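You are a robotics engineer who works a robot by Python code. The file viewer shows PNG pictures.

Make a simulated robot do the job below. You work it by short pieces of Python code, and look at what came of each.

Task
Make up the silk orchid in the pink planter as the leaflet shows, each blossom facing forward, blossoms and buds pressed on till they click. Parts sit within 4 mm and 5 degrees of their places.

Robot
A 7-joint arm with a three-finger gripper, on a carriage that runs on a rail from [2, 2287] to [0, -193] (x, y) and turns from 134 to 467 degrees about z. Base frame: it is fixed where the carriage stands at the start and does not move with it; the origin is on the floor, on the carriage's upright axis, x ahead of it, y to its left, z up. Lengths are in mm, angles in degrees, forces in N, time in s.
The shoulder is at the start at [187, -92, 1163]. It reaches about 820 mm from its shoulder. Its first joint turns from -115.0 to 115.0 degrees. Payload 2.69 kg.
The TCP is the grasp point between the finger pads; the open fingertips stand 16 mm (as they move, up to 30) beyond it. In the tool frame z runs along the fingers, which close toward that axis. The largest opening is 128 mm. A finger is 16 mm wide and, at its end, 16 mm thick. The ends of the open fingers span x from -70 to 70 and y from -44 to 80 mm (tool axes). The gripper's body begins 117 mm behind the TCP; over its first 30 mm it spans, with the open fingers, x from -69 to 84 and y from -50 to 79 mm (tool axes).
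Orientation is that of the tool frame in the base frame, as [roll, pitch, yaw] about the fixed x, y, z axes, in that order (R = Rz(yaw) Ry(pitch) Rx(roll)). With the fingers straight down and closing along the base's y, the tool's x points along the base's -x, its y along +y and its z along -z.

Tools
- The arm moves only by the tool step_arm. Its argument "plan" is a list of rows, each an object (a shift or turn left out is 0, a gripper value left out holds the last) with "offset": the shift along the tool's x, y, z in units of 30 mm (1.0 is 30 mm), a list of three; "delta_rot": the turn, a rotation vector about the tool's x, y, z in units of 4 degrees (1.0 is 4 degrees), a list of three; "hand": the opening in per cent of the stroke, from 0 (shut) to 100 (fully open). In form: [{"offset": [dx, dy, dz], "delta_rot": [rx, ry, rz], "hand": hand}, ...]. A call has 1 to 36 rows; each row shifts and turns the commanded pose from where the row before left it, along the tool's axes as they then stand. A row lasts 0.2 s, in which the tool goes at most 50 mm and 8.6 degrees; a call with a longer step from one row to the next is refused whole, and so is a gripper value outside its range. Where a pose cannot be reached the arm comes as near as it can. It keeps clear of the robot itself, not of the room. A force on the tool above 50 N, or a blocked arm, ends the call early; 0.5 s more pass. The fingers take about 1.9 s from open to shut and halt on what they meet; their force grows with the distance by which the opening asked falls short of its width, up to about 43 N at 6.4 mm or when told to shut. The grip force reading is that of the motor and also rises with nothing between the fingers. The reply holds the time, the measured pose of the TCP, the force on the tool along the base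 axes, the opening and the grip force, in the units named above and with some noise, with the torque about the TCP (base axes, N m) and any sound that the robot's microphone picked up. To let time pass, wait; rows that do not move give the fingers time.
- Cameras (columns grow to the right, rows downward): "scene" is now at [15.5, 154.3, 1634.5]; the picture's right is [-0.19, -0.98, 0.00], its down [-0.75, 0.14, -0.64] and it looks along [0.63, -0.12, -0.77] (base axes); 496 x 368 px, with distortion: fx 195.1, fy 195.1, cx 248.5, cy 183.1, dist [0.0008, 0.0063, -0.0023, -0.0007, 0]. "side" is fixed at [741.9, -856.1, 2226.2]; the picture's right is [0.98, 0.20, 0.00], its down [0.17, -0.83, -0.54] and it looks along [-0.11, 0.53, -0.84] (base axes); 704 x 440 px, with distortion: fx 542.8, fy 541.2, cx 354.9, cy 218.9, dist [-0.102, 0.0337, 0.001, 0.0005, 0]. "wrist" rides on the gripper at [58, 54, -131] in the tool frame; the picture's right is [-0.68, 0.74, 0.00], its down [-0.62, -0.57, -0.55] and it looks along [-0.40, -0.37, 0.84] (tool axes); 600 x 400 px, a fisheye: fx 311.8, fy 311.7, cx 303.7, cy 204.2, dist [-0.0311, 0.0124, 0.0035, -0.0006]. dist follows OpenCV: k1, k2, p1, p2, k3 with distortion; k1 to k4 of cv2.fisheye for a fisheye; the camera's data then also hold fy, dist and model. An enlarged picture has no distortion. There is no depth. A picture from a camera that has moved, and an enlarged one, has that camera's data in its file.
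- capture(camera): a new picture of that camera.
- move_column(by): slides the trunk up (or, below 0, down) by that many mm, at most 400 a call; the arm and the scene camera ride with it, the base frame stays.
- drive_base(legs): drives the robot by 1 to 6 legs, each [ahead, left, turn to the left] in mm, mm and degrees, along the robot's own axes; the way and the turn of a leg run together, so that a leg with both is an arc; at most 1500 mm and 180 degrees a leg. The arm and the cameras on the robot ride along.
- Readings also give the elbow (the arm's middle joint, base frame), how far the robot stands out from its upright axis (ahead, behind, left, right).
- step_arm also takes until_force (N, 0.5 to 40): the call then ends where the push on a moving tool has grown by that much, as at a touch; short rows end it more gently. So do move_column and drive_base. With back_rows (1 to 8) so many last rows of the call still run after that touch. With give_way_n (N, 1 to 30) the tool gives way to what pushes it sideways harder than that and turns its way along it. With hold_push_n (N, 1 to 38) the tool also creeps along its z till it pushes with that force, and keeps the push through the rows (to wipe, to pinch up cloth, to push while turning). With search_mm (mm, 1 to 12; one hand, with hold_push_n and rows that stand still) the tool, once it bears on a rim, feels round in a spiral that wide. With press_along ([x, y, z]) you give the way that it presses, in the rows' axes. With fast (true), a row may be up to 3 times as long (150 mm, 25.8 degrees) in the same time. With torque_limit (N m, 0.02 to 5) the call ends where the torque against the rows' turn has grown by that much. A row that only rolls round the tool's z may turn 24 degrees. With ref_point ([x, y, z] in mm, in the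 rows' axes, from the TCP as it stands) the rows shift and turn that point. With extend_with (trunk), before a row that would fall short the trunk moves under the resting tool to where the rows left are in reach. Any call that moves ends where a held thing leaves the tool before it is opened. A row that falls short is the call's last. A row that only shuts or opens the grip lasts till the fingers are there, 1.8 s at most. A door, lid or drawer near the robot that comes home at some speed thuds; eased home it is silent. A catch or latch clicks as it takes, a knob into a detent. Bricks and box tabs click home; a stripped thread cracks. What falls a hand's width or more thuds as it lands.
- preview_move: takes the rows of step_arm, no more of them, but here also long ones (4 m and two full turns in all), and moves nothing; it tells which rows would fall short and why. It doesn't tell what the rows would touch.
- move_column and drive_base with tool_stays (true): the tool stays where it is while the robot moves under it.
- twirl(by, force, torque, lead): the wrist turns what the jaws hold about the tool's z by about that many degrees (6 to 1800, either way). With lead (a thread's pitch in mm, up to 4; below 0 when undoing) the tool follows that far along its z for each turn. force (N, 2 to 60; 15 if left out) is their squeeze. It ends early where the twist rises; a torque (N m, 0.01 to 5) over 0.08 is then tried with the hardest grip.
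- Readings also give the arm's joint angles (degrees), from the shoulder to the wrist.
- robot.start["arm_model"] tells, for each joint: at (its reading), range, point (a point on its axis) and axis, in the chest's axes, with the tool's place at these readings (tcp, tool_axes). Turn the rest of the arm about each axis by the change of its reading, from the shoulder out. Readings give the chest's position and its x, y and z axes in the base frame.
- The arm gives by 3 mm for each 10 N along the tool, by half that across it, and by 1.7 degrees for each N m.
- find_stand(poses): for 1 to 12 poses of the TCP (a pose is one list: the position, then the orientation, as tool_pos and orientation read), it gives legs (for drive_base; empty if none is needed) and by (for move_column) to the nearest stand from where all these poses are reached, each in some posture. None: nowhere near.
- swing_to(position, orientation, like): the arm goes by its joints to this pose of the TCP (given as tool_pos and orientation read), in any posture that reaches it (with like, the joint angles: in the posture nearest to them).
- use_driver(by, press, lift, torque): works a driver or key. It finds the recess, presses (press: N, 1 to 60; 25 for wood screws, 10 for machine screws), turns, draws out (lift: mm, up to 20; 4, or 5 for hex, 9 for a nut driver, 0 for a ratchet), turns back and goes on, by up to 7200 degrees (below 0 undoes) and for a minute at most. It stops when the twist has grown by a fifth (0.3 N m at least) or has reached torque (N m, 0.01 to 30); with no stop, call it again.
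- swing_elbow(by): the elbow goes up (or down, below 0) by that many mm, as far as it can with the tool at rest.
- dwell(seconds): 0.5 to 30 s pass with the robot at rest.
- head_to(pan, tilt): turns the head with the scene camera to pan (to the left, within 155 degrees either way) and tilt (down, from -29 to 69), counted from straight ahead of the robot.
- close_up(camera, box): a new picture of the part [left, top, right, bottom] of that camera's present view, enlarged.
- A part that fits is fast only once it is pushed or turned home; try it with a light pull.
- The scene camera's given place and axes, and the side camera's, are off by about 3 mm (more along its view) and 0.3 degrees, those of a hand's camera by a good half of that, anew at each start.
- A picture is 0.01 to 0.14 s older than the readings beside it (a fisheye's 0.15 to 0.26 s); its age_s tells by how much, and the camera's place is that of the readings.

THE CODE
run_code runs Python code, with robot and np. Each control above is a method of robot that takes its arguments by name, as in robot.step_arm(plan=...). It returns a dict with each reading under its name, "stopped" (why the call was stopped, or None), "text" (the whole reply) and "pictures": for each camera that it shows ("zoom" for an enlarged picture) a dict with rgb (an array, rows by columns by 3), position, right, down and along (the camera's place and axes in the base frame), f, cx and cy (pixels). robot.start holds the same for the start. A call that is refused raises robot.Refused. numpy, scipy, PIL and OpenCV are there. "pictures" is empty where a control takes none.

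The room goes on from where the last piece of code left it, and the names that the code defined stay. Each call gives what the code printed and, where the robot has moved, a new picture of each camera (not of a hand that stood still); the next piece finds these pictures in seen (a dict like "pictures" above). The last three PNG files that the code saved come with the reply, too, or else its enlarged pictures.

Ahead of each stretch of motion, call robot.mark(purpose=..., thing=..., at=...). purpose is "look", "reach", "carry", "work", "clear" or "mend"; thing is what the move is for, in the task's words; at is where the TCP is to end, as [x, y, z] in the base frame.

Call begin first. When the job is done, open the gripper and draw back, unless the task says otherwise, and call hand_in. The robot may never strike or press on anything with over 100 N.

Request:
begin()

```text
The code runs in /workdir/runs/start0.
time_s: 0.0
tool_pos: [288.3, -288.4, 1144.8]
orientation: [179.9, 0.0, 180.0]
force: [0.0, 0.5, -0.1]
ft_torque: [0.0, -0.02, 0.01]
finger_gap: 127.8
gripper_force: 0.0
joint angles: [36.0, 26.9, -9.1, 119.4, -23.7, 82.7, -86.7]
elbow: [182.3, -85.1, 1472.8]
trunk travel left (down, up): [-800.0, 190.0]
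robot x, y, heading: [-1.0, -6.9, 0.1]
stands out: [367.0, 218.0, 2497.0, 403.0]
chest position: [1.1, -0.1, 1182.8]
chest axes: [[1.0, 0.0, 0.0], [0.0, 1.0, 0.0], [0.0, 0.0, 1.0]]
head pan, tilt: [-10.8, 50.1]
at 0 s; pictures: scene, wrist, side
```

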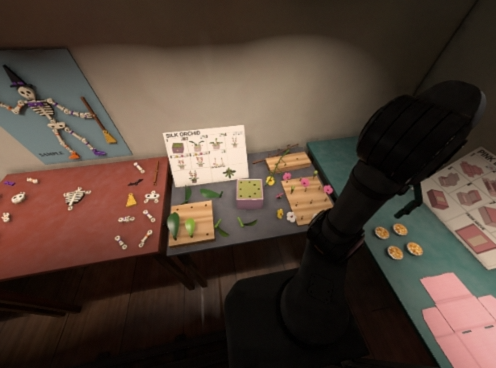

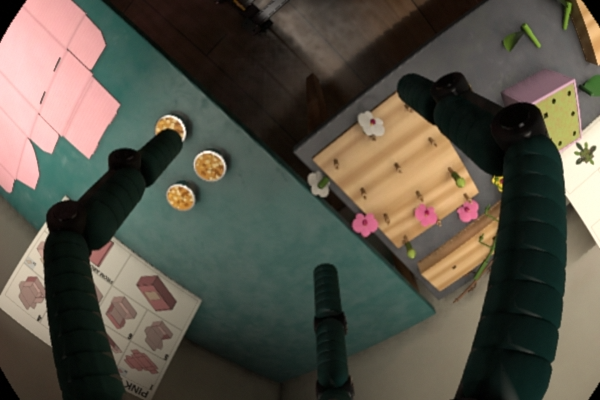

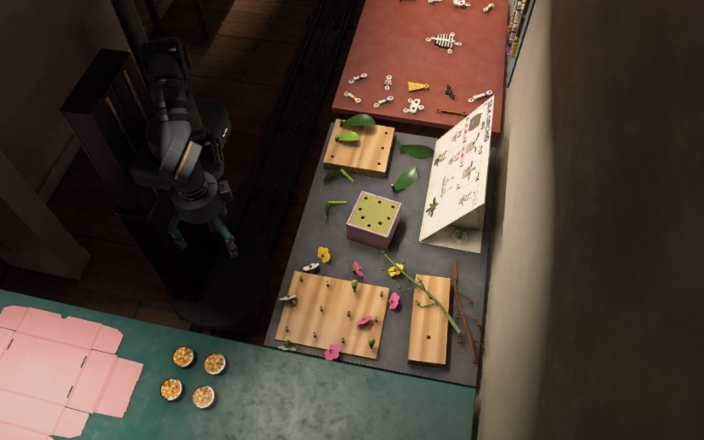

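```python
print(robot.start.keys())
print(robot.start['arm_model'])
r=robot.close_up(camera='scene',box=[158,118,254,192])
print(r.keys(), r['pictures']['zoom'].keys(), r['pictures']['zoom']['rgb'].shape)
r=robot.close_up(camera='side',box=[400,85,510,260])
r=robot.close_up(camera='side',box=[265,230,495,385])
```

```text
dict_keys(['stopped', 'text', 'time_s', 'tool_pos', 'orientation', 'force', 'ft_torque', 'finger_gap', 'gripper_force', 'joint angles', 'elbow', 'trunk travel left (down, up)', 'robot x, y, heading', 'stands out', 'chest position', 'chest axes', 'head pan, tilt', 'pictures', 'arm_model'])
{'at': [36.02, 26.89, -9.14, 119.37, -23.75, 82.67, -86.65], 'range': [[-112.0, 112.0], [-135.0, 135.0], [-18.0, 155.0], [2.0, 147.0], [-164.0, 164.0], [-164.0, 164.0], [-172.0, 172.0]], 'point': [[60.0, 0.0, -100.0], [187.0, -92.3, -20.0], [187.0, -92.3, 0.0], [182.0, -82.6, 289.1], [219.4, -155.7, 296.3], [287.1, -288.1, 241.5], [287.1, -288.1, 171.5]], 'axis': [[0.0, 0.0, -1.0], [0.0, 0.0, -1.0], [0.8903, 0.4554, 0.0], [0.8903, 0.4554, 0.0], [0.4273, -0.8353, -0.3459], [0.8644, 0.0506, -0.5002], [0.0, 0.0, -1.0]], 'slides': [False, False, False, False, False, False, False], 'tcp': [287.1, -288.1, -38.5], 'tool_axes': [[-1.0, 0.0, 0.0], [0.0, 1.0, 0.0], [0.0, 0.0, -1.0]]}
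dict_keys(['stopped', 'text', '4.99 times; it has an f, cx and cy of its own', 'pictures']) dict_keys(['position', 'right', 'down', 'along', 'f', 'cx', 'cy', 'age_s', 'rgb']) (369, 496, 3)
at 0 s; pictures: 002_zoom.png, 003_zoom.png, 004_zoom.png
```

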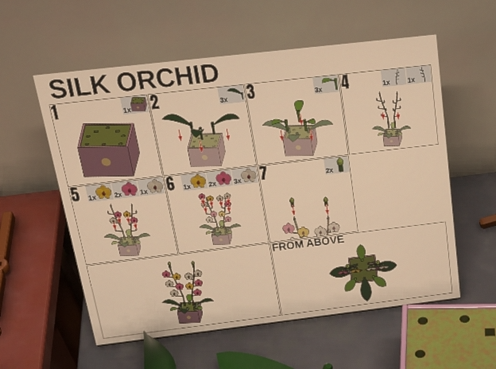

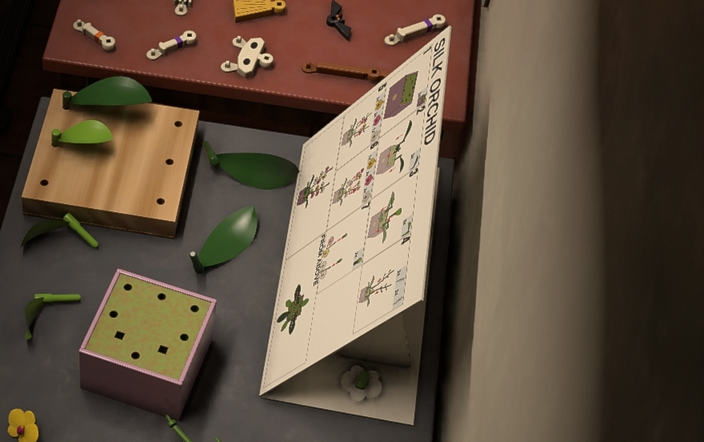

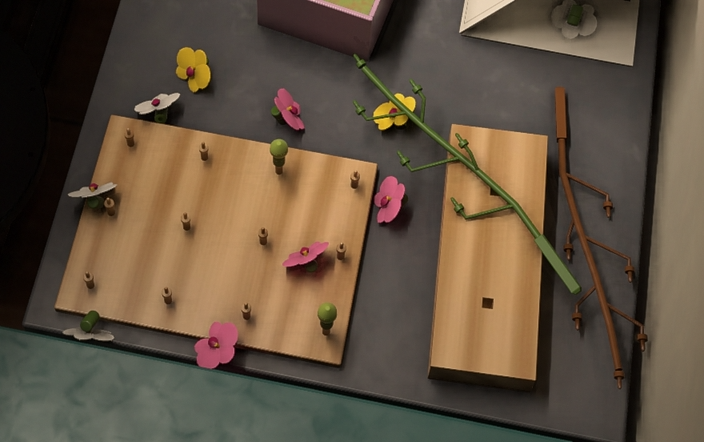

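```python
from PIL import Image
import cv2
def zoom(cam,box,name=None,scale=1):
    r=robot.close_up(camera=cam,box=box)
    p=r['pictures']['zoom']
    if name:
        im=Image.fromarray(p['rgb'])
        if scale!=1: im=im.resize((int(im.width*scale),int(im.height*scale)),Image.LANCZOS)
        im.save(name)
    return p
a=zoom('scene',[163,124,246,186],'a.png',3)
print({k:v for k,v in a.items() if k!='rgb'})
b=zoom('side',[410,90,500,250],'b.png',2)
```

```text
{'position': array([  15.5,  154.3, 1634.5]), 'right': array([-0.1873, -0.9823,  0.    ]), 'down': array([-0.7541,  0.1438, -0.6409]), 'along': array([ 0.6295, -0.1201, -0.7676]), 'f': 1162.2, 'cx': 509.6, 'cy': 351.0, 'age_s': 0.054}
at 0 s; pictures: a.png, b.png
```

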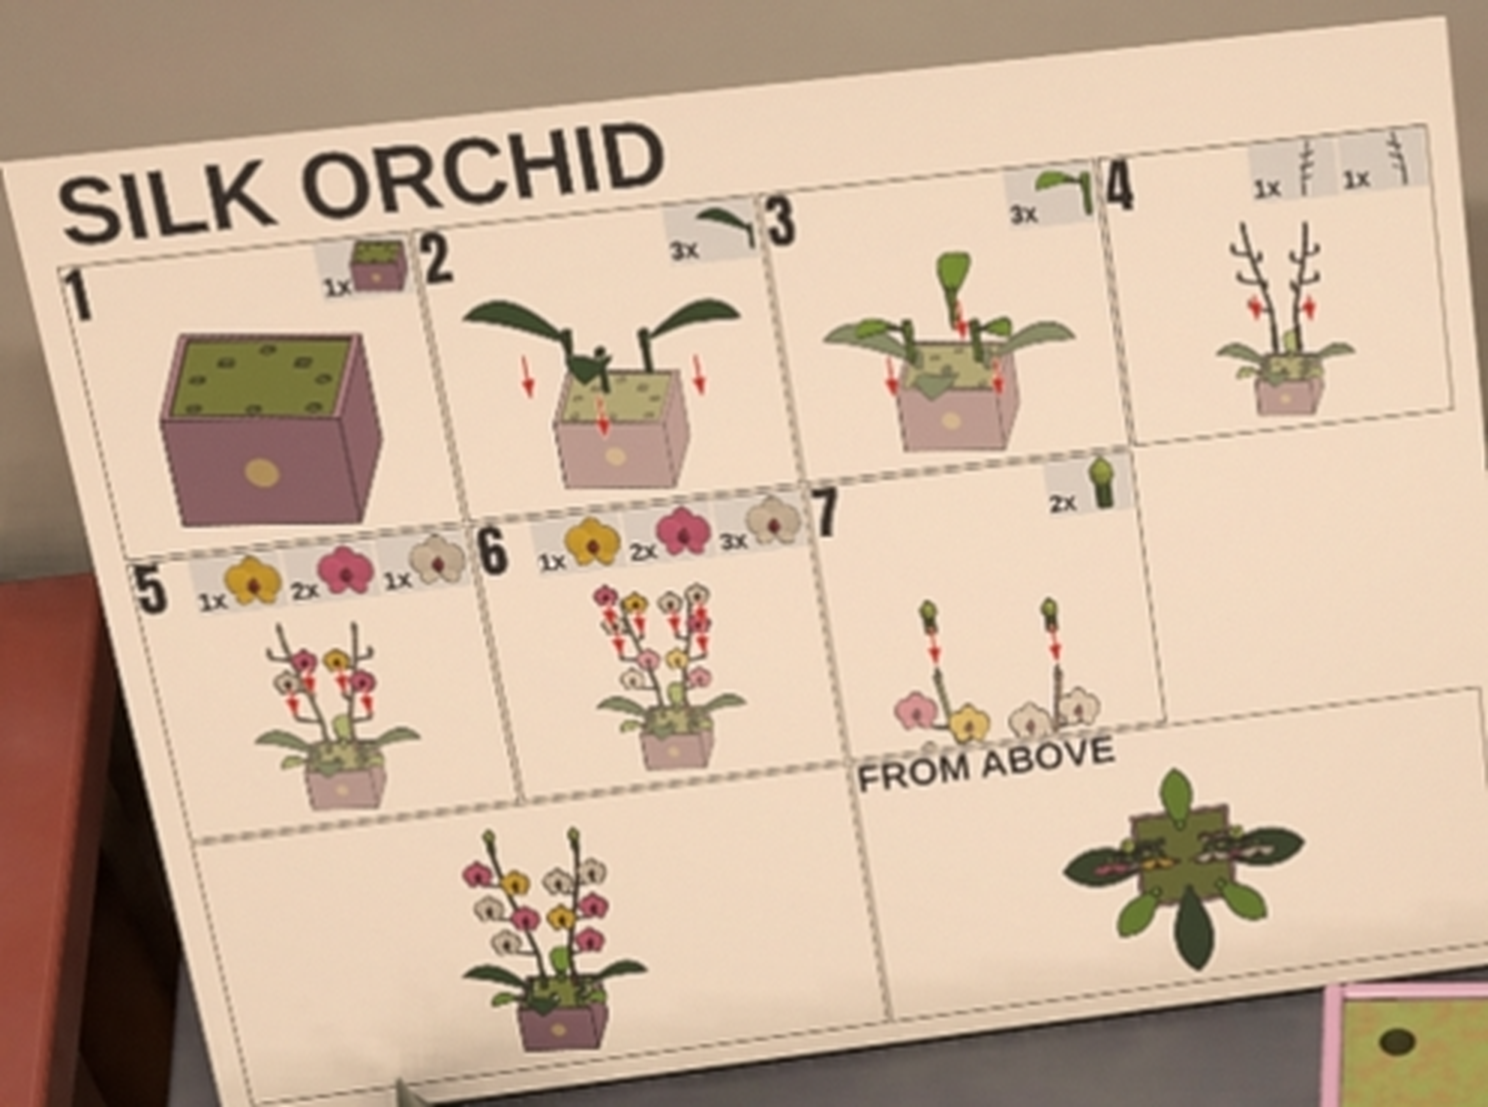

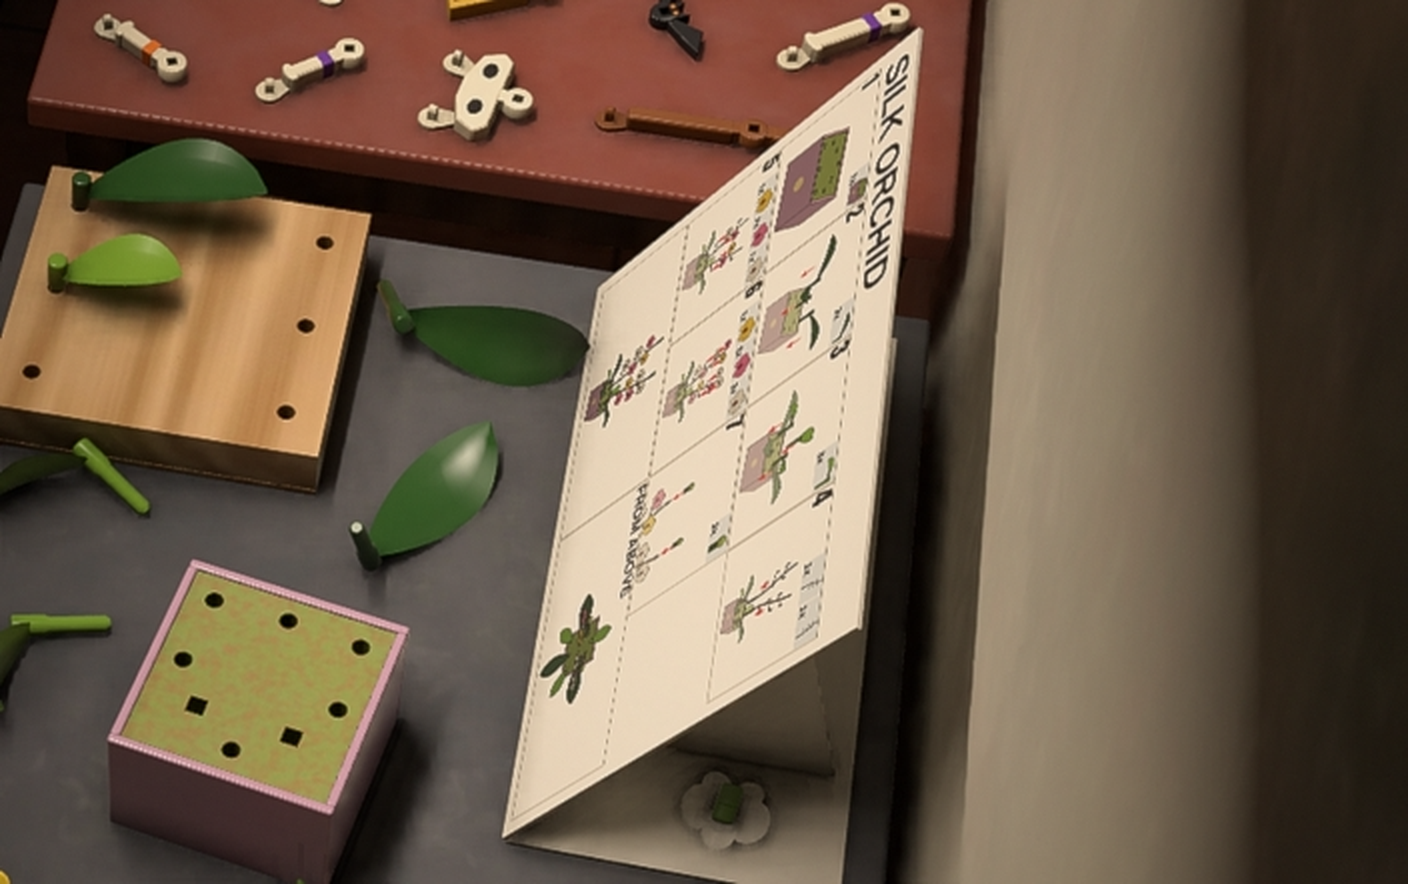

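```python
import time, os
print(os.getcwd(), os.listdir('.'))
for k,p in robot.start['pictures'].items(): print(k,{a:b for a,b in p.items() if a!='rgb'},p['rgb'].shape)
s1=zoom('scene',[160,178,243,240],'a.png',3)
s2=zoom('scene',[215,165,298,227],'b.png',3)
s3=zoom('scene',[255,140,338,202],'c.png',3)
```

```text
/workdir/runs/start0 ['now.json', '.link', '.new', 'a.png', '.mark', '.shown', 'printed.txt', 'pics', 'b.png']
scene {'position': array([  15.5,  154.3, 1634.5]), 'right': array([-0.1873, -0.9823,  0.    ]), 'down': array([-0.7541,  0.1438, -0.6409]), 'along': array([ 0.6295, -0.1201, -0.7676]), 'f': 195.1, 'cx': 248.5, 'cy': 183.1, 'fy': 195.1, 'dist': array([ 0.0008,  0.0063, -0.0023, -0.0007,  0.    ]), 'model': 'radial', 'age_s': 0.054} (368, 496, 3)
wrist {'position': array([ 228.7, -233.5, 1276.5]), 'right': array([6.751e-01, 7.378e-01, 6.000e-04]), 'down': array([ 0.6166, -0.5648,  0.5485]), 'along': array([ 0.405 , -0.3699, -0.8361]), 'f': 311.8, 'cx': 303.7, 'cy': 204.2, 'fy': 311.7, 'dist': array([-0.0311,  0.0124,  0.0035, -0.0006]), 'model': 'fisheye', 'age_s': 0.235} (400, 600, 3)
side {'position': array([ 741.9, -856.1, 2226.2]), 'right': array([0.9798, 0.2002, 0.    ]), 'down': array([ 0.1689, -0.8269, -0.5364]), 'along': array([-0.1074,  0.5256, -0.8439]), 'f': 542.8, 'cx': 354.9, 'cy': 218.9, 'fy': 541.2, 'dist': array([-0.102 ,  0.0337,  0.001 ,  0.0005,  0.    ]), 'model': 'radial', 'age_s': 0.033} (440, 704, 3)
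at 0 s; pictures: a.png, b.png, c.png
```

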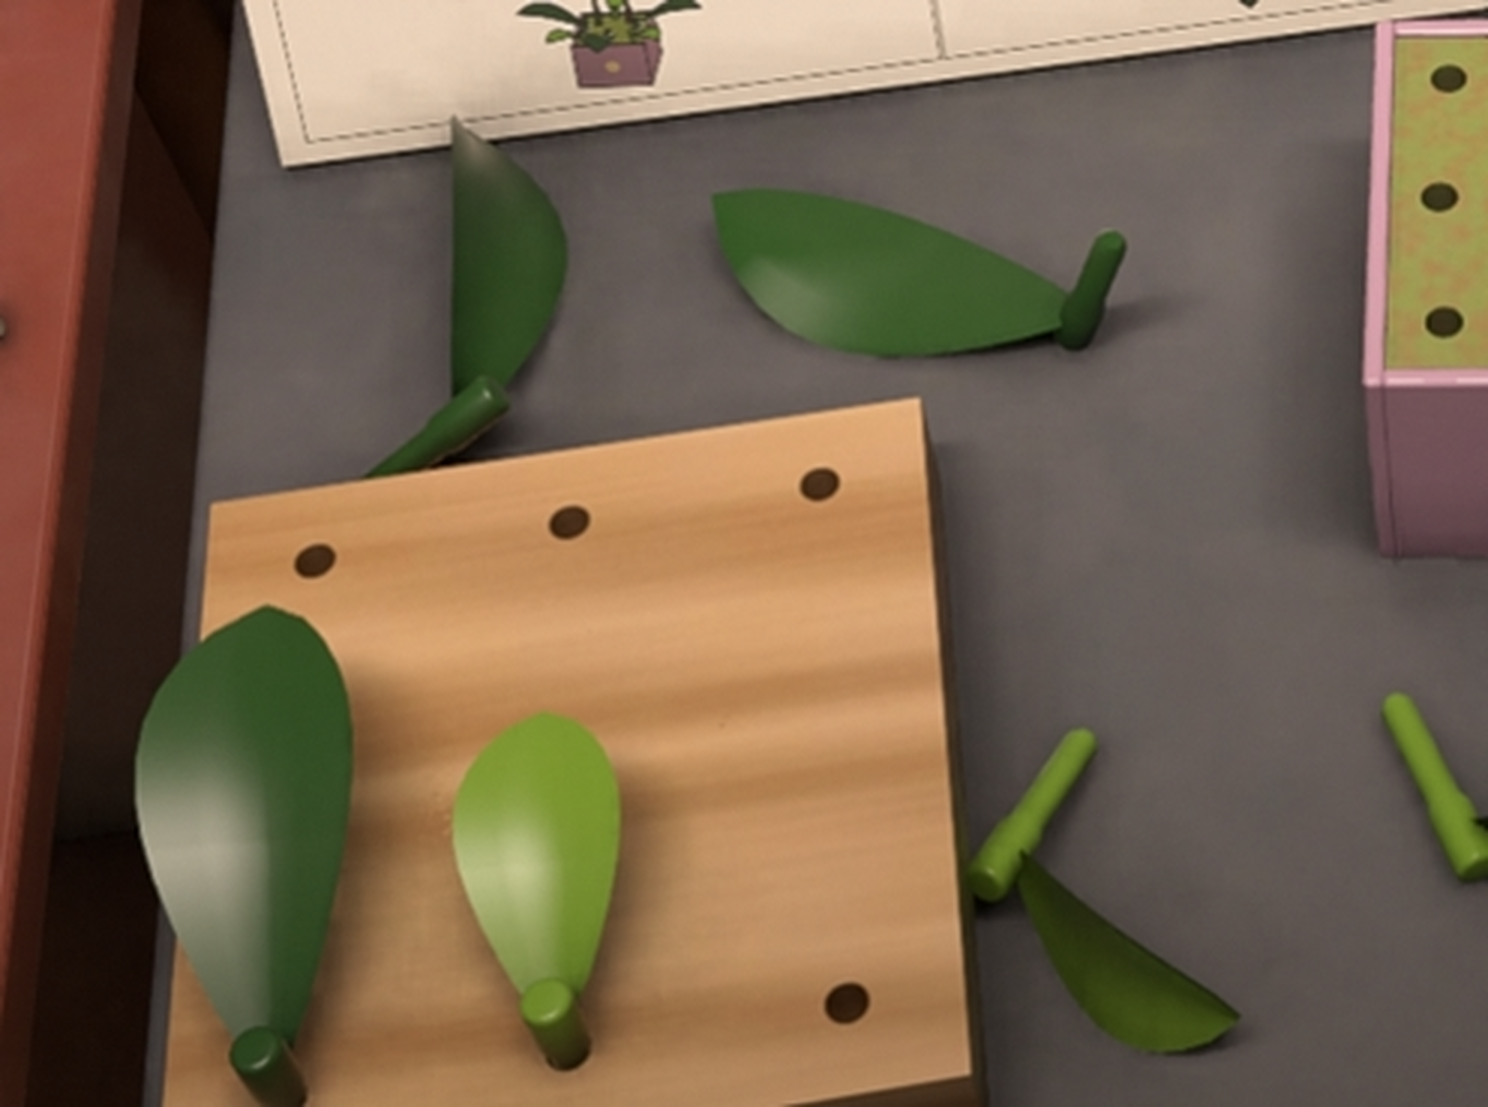

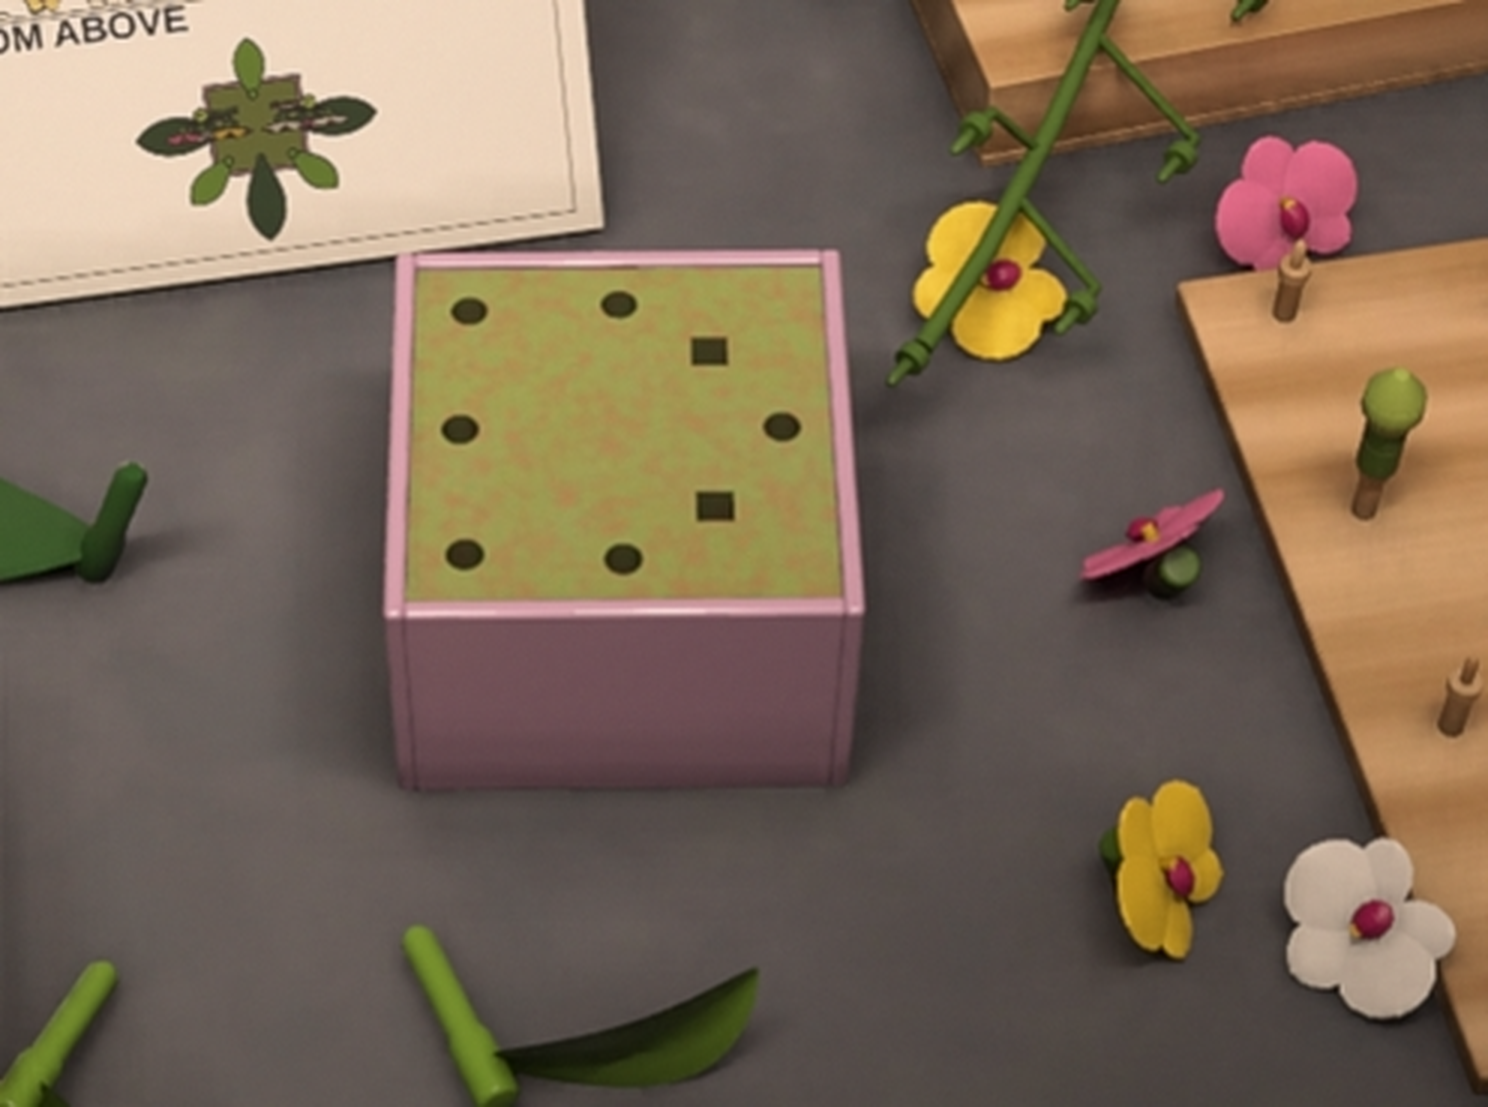

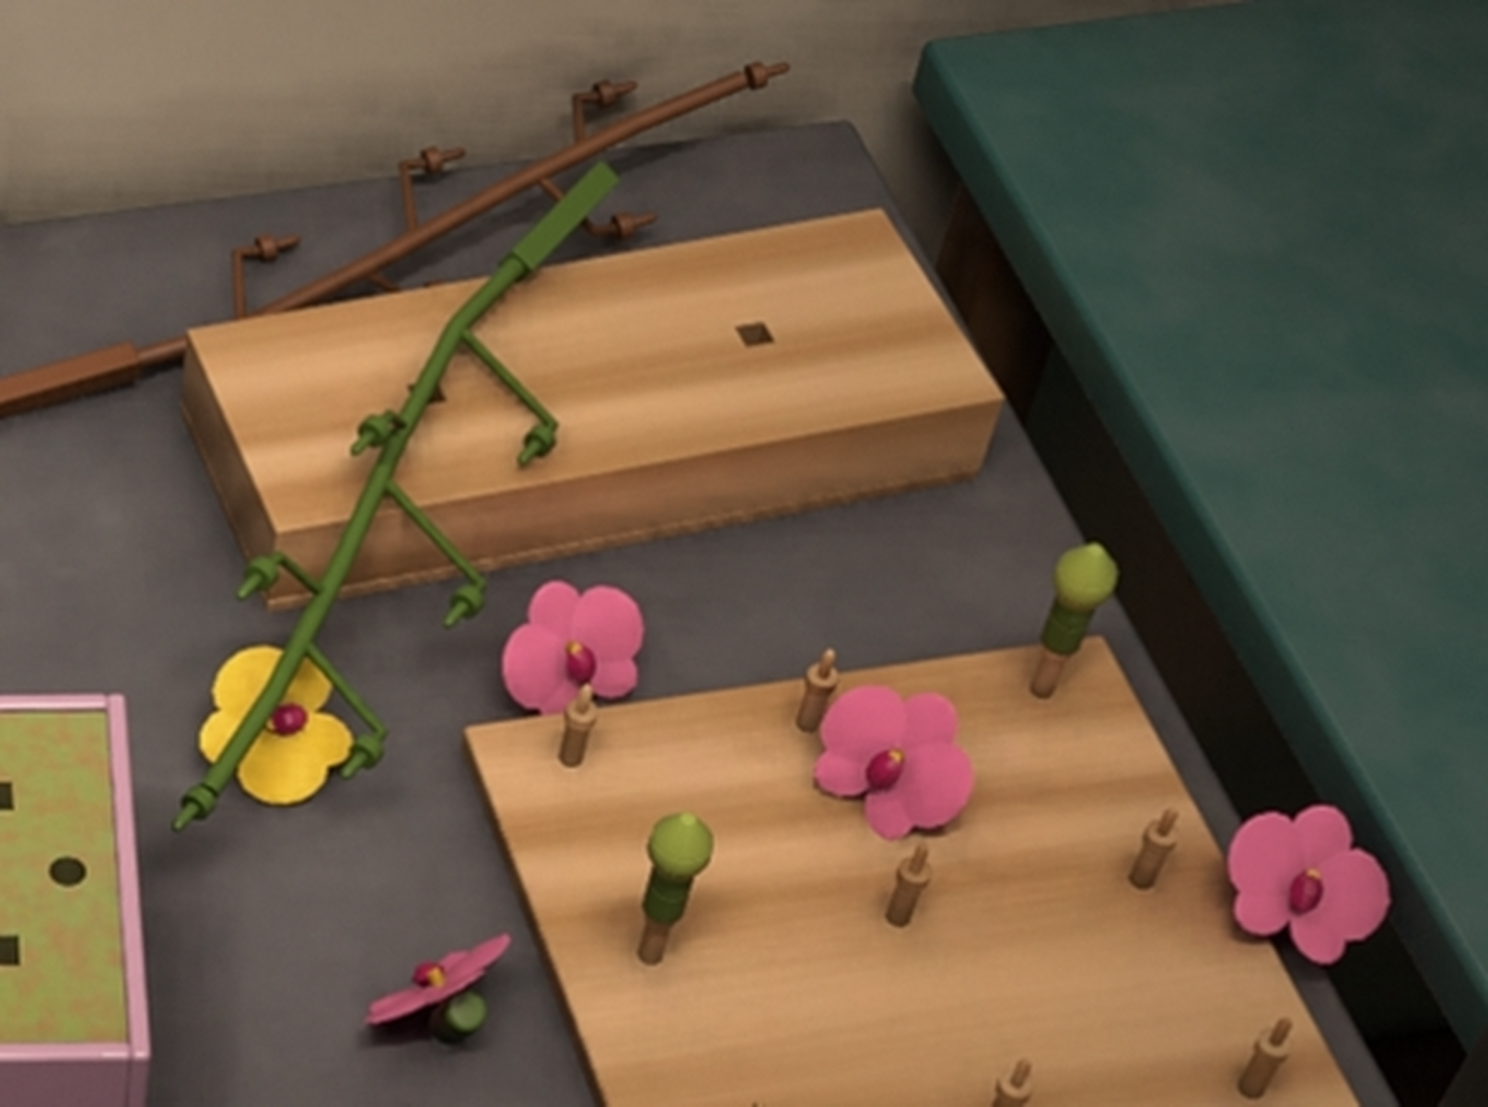

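```python
d1=zoom('side',[268,240,385,313],'a.png',2)
d2=zoom('side',[268,295,385,368],'b.png',2)
d3=zoom('side',[372,240,489,313],'c.png',2)
```

```text
at 0 s; pictures: a.png, b.png, c.png
```

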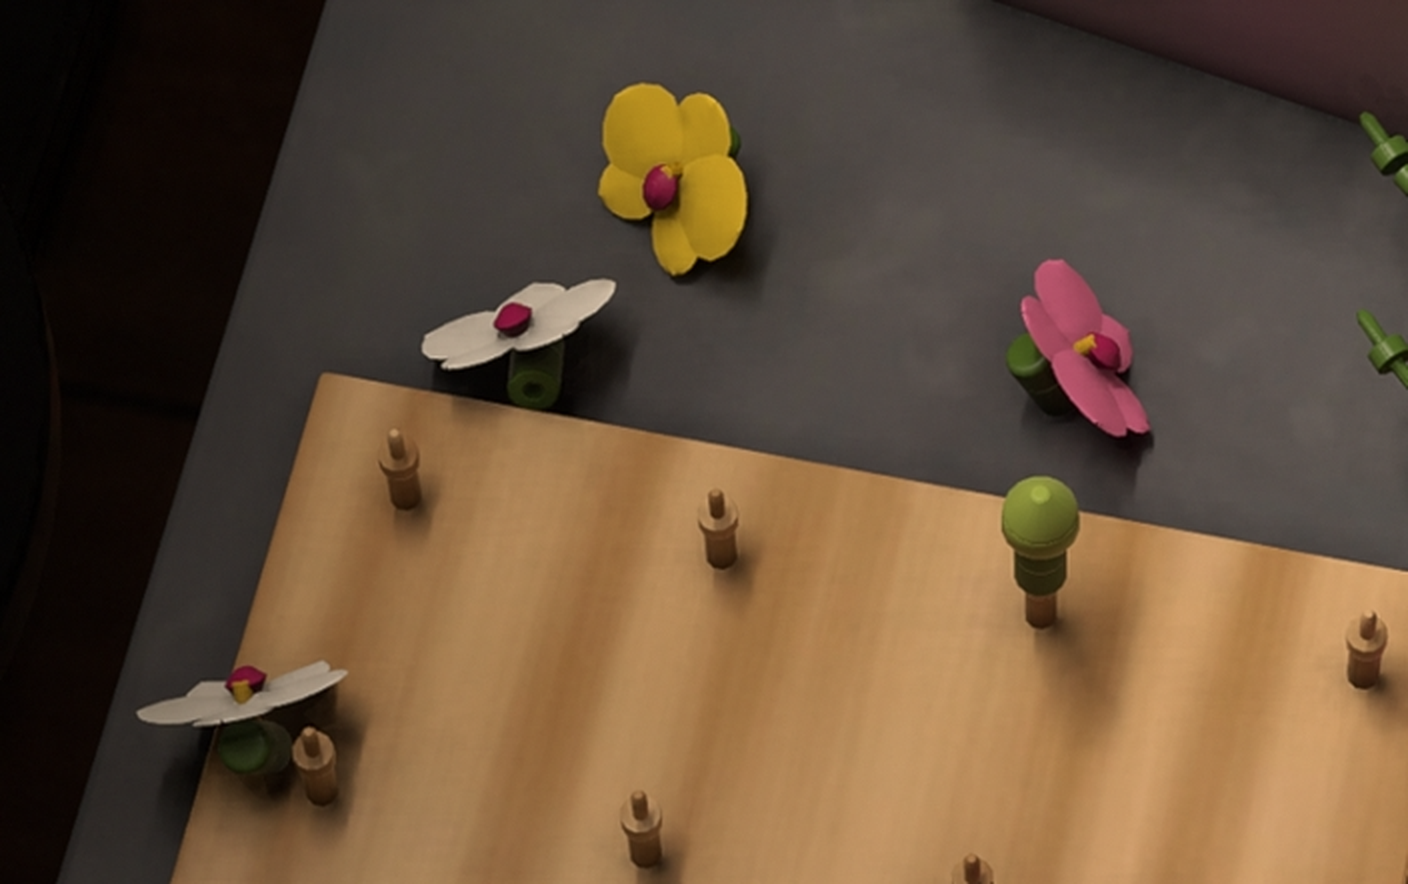

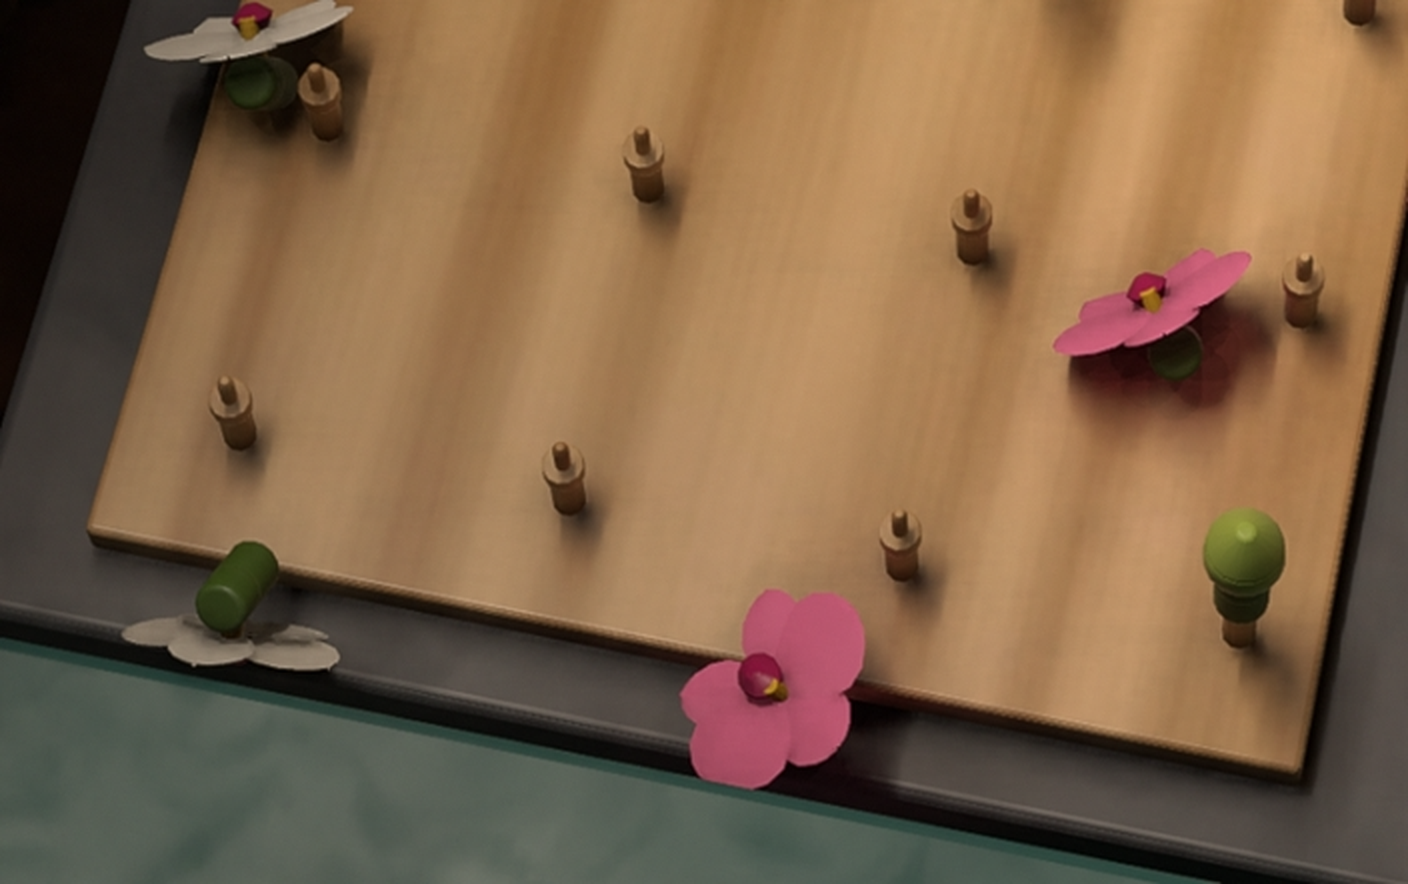

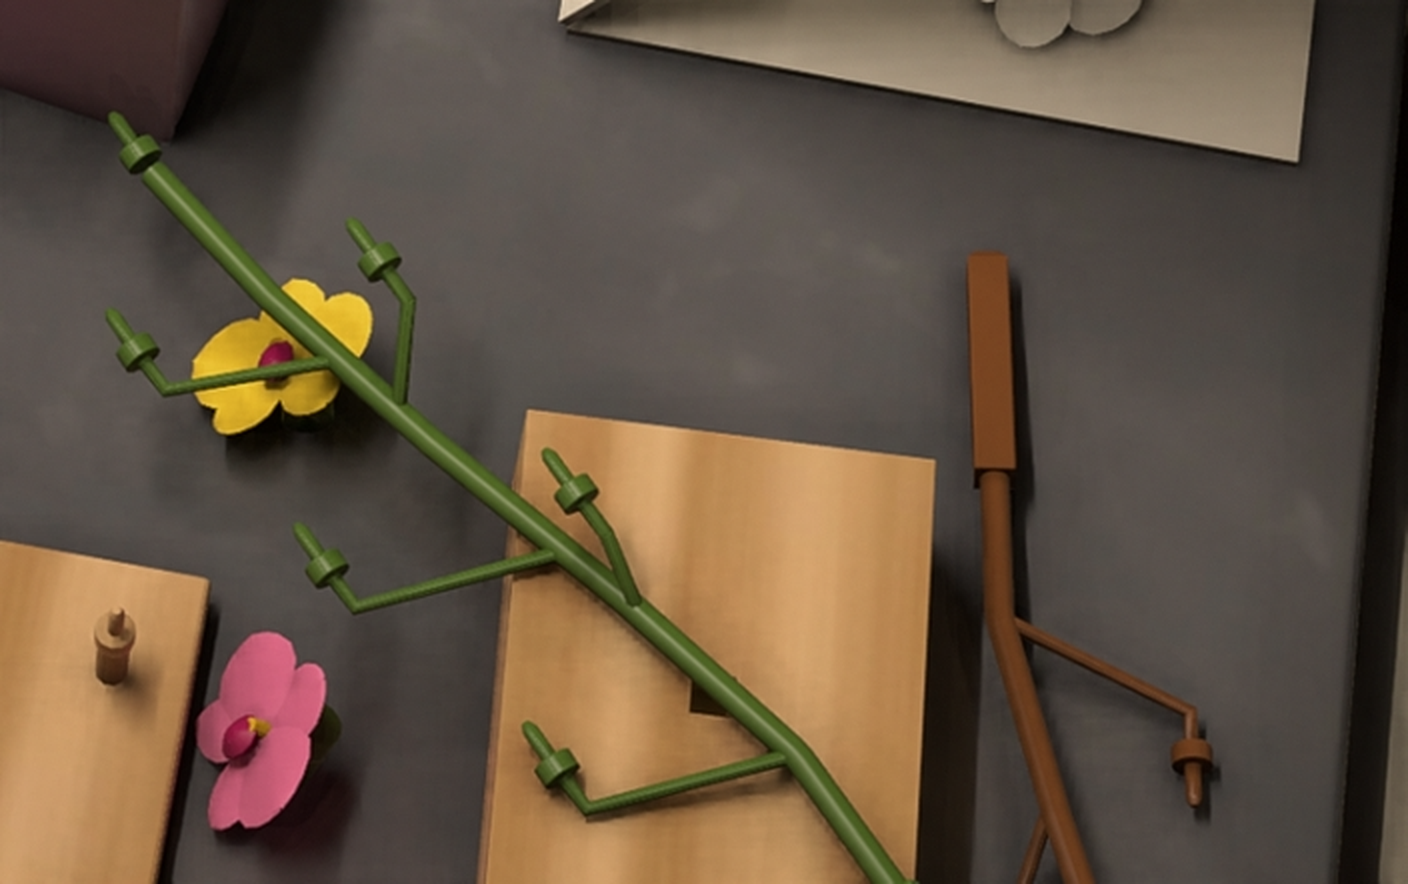

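```python
d4=zoom('side',[380,300,497,373],'a.png',2)
d5=zoom('side',[312,165,429,238],'b.png',2)
d6=zoom('side',[322,110,439,183],'c.png',2)
```

```text
at 0 s; pictures: a.png, b.png, c.png
```

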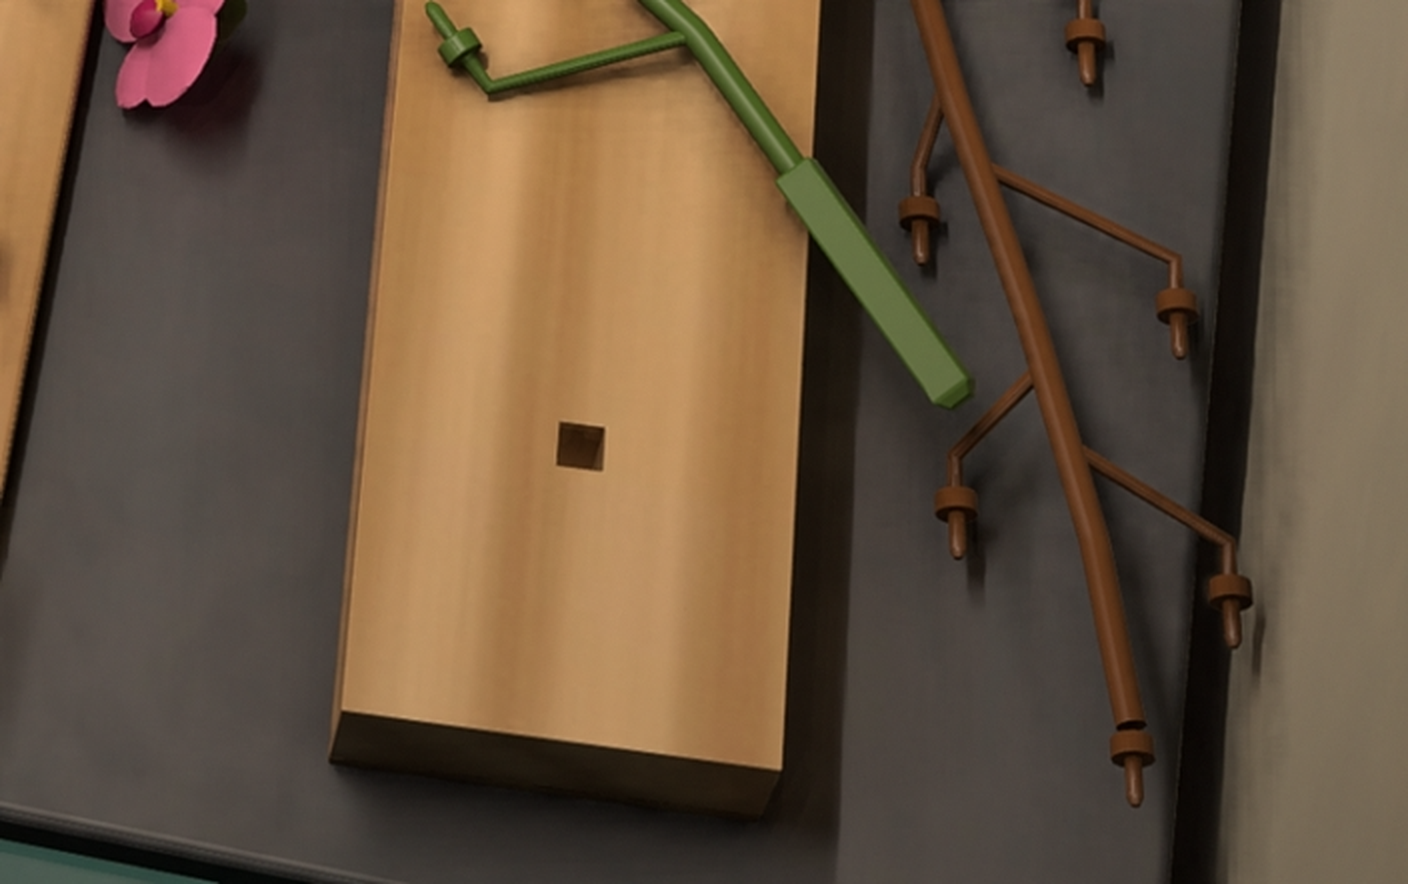

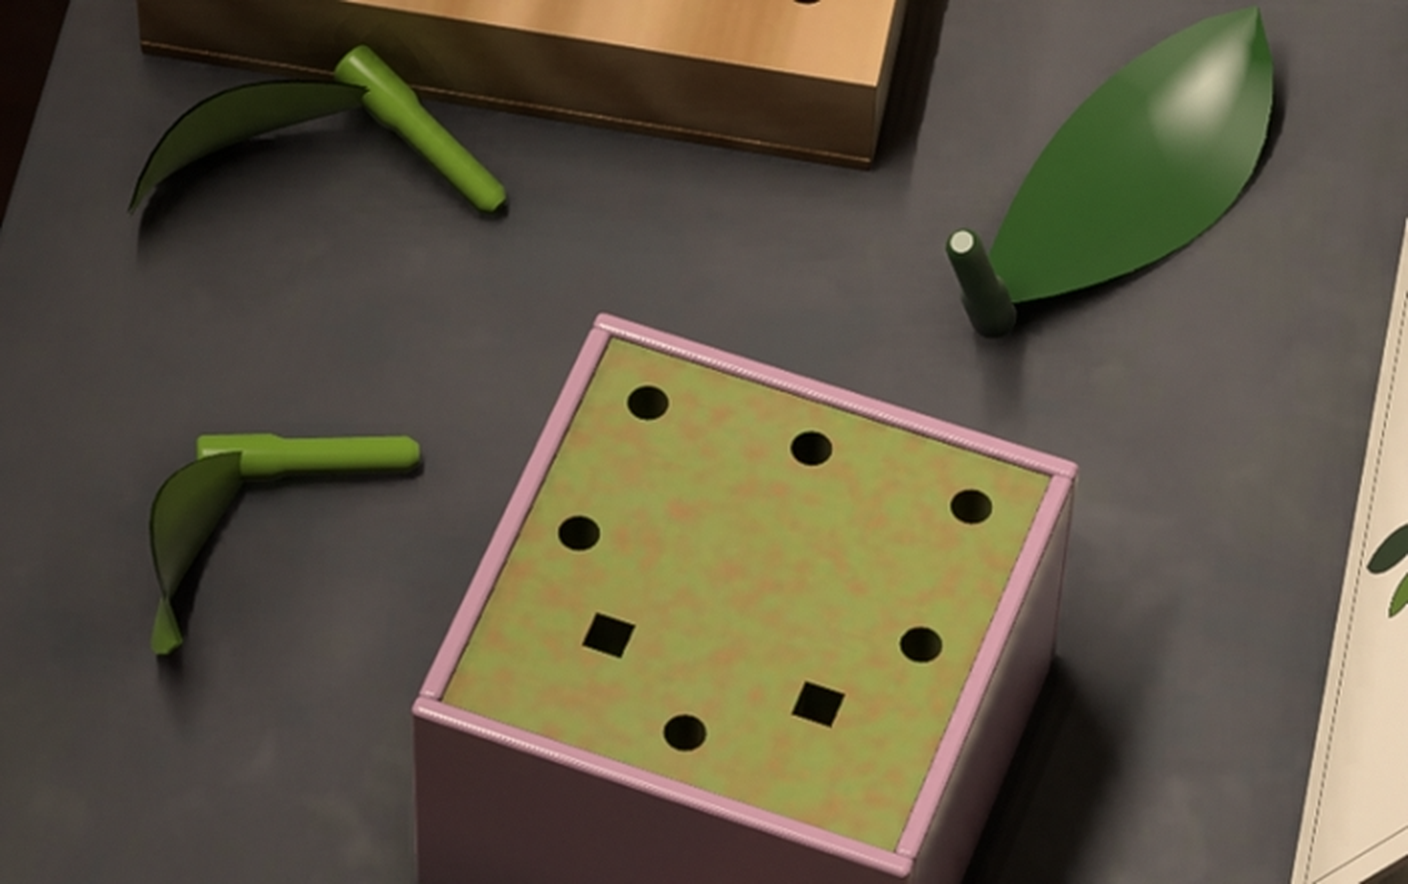

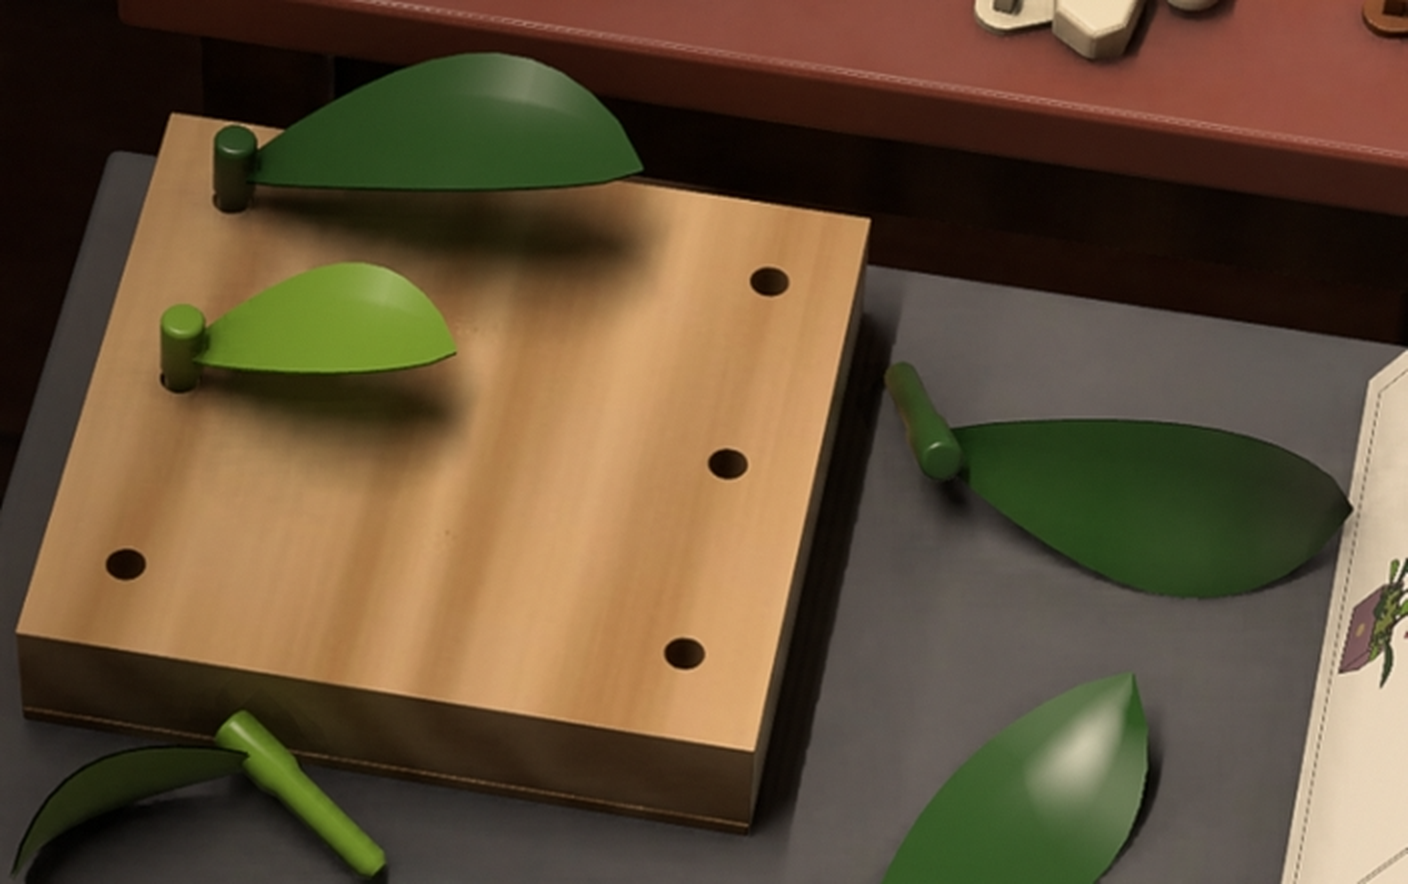

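```python
w1=zoom('wrist',[290,90,440,250],'a.png',2)
w2=zoom('wrist',[390,160,530,310],'b.png',2)
w3=zoom('wrist',[480,0,600,190],'c.png',2)
```

```text
at 0 s; pictures: a.png, b.png, c.png
```

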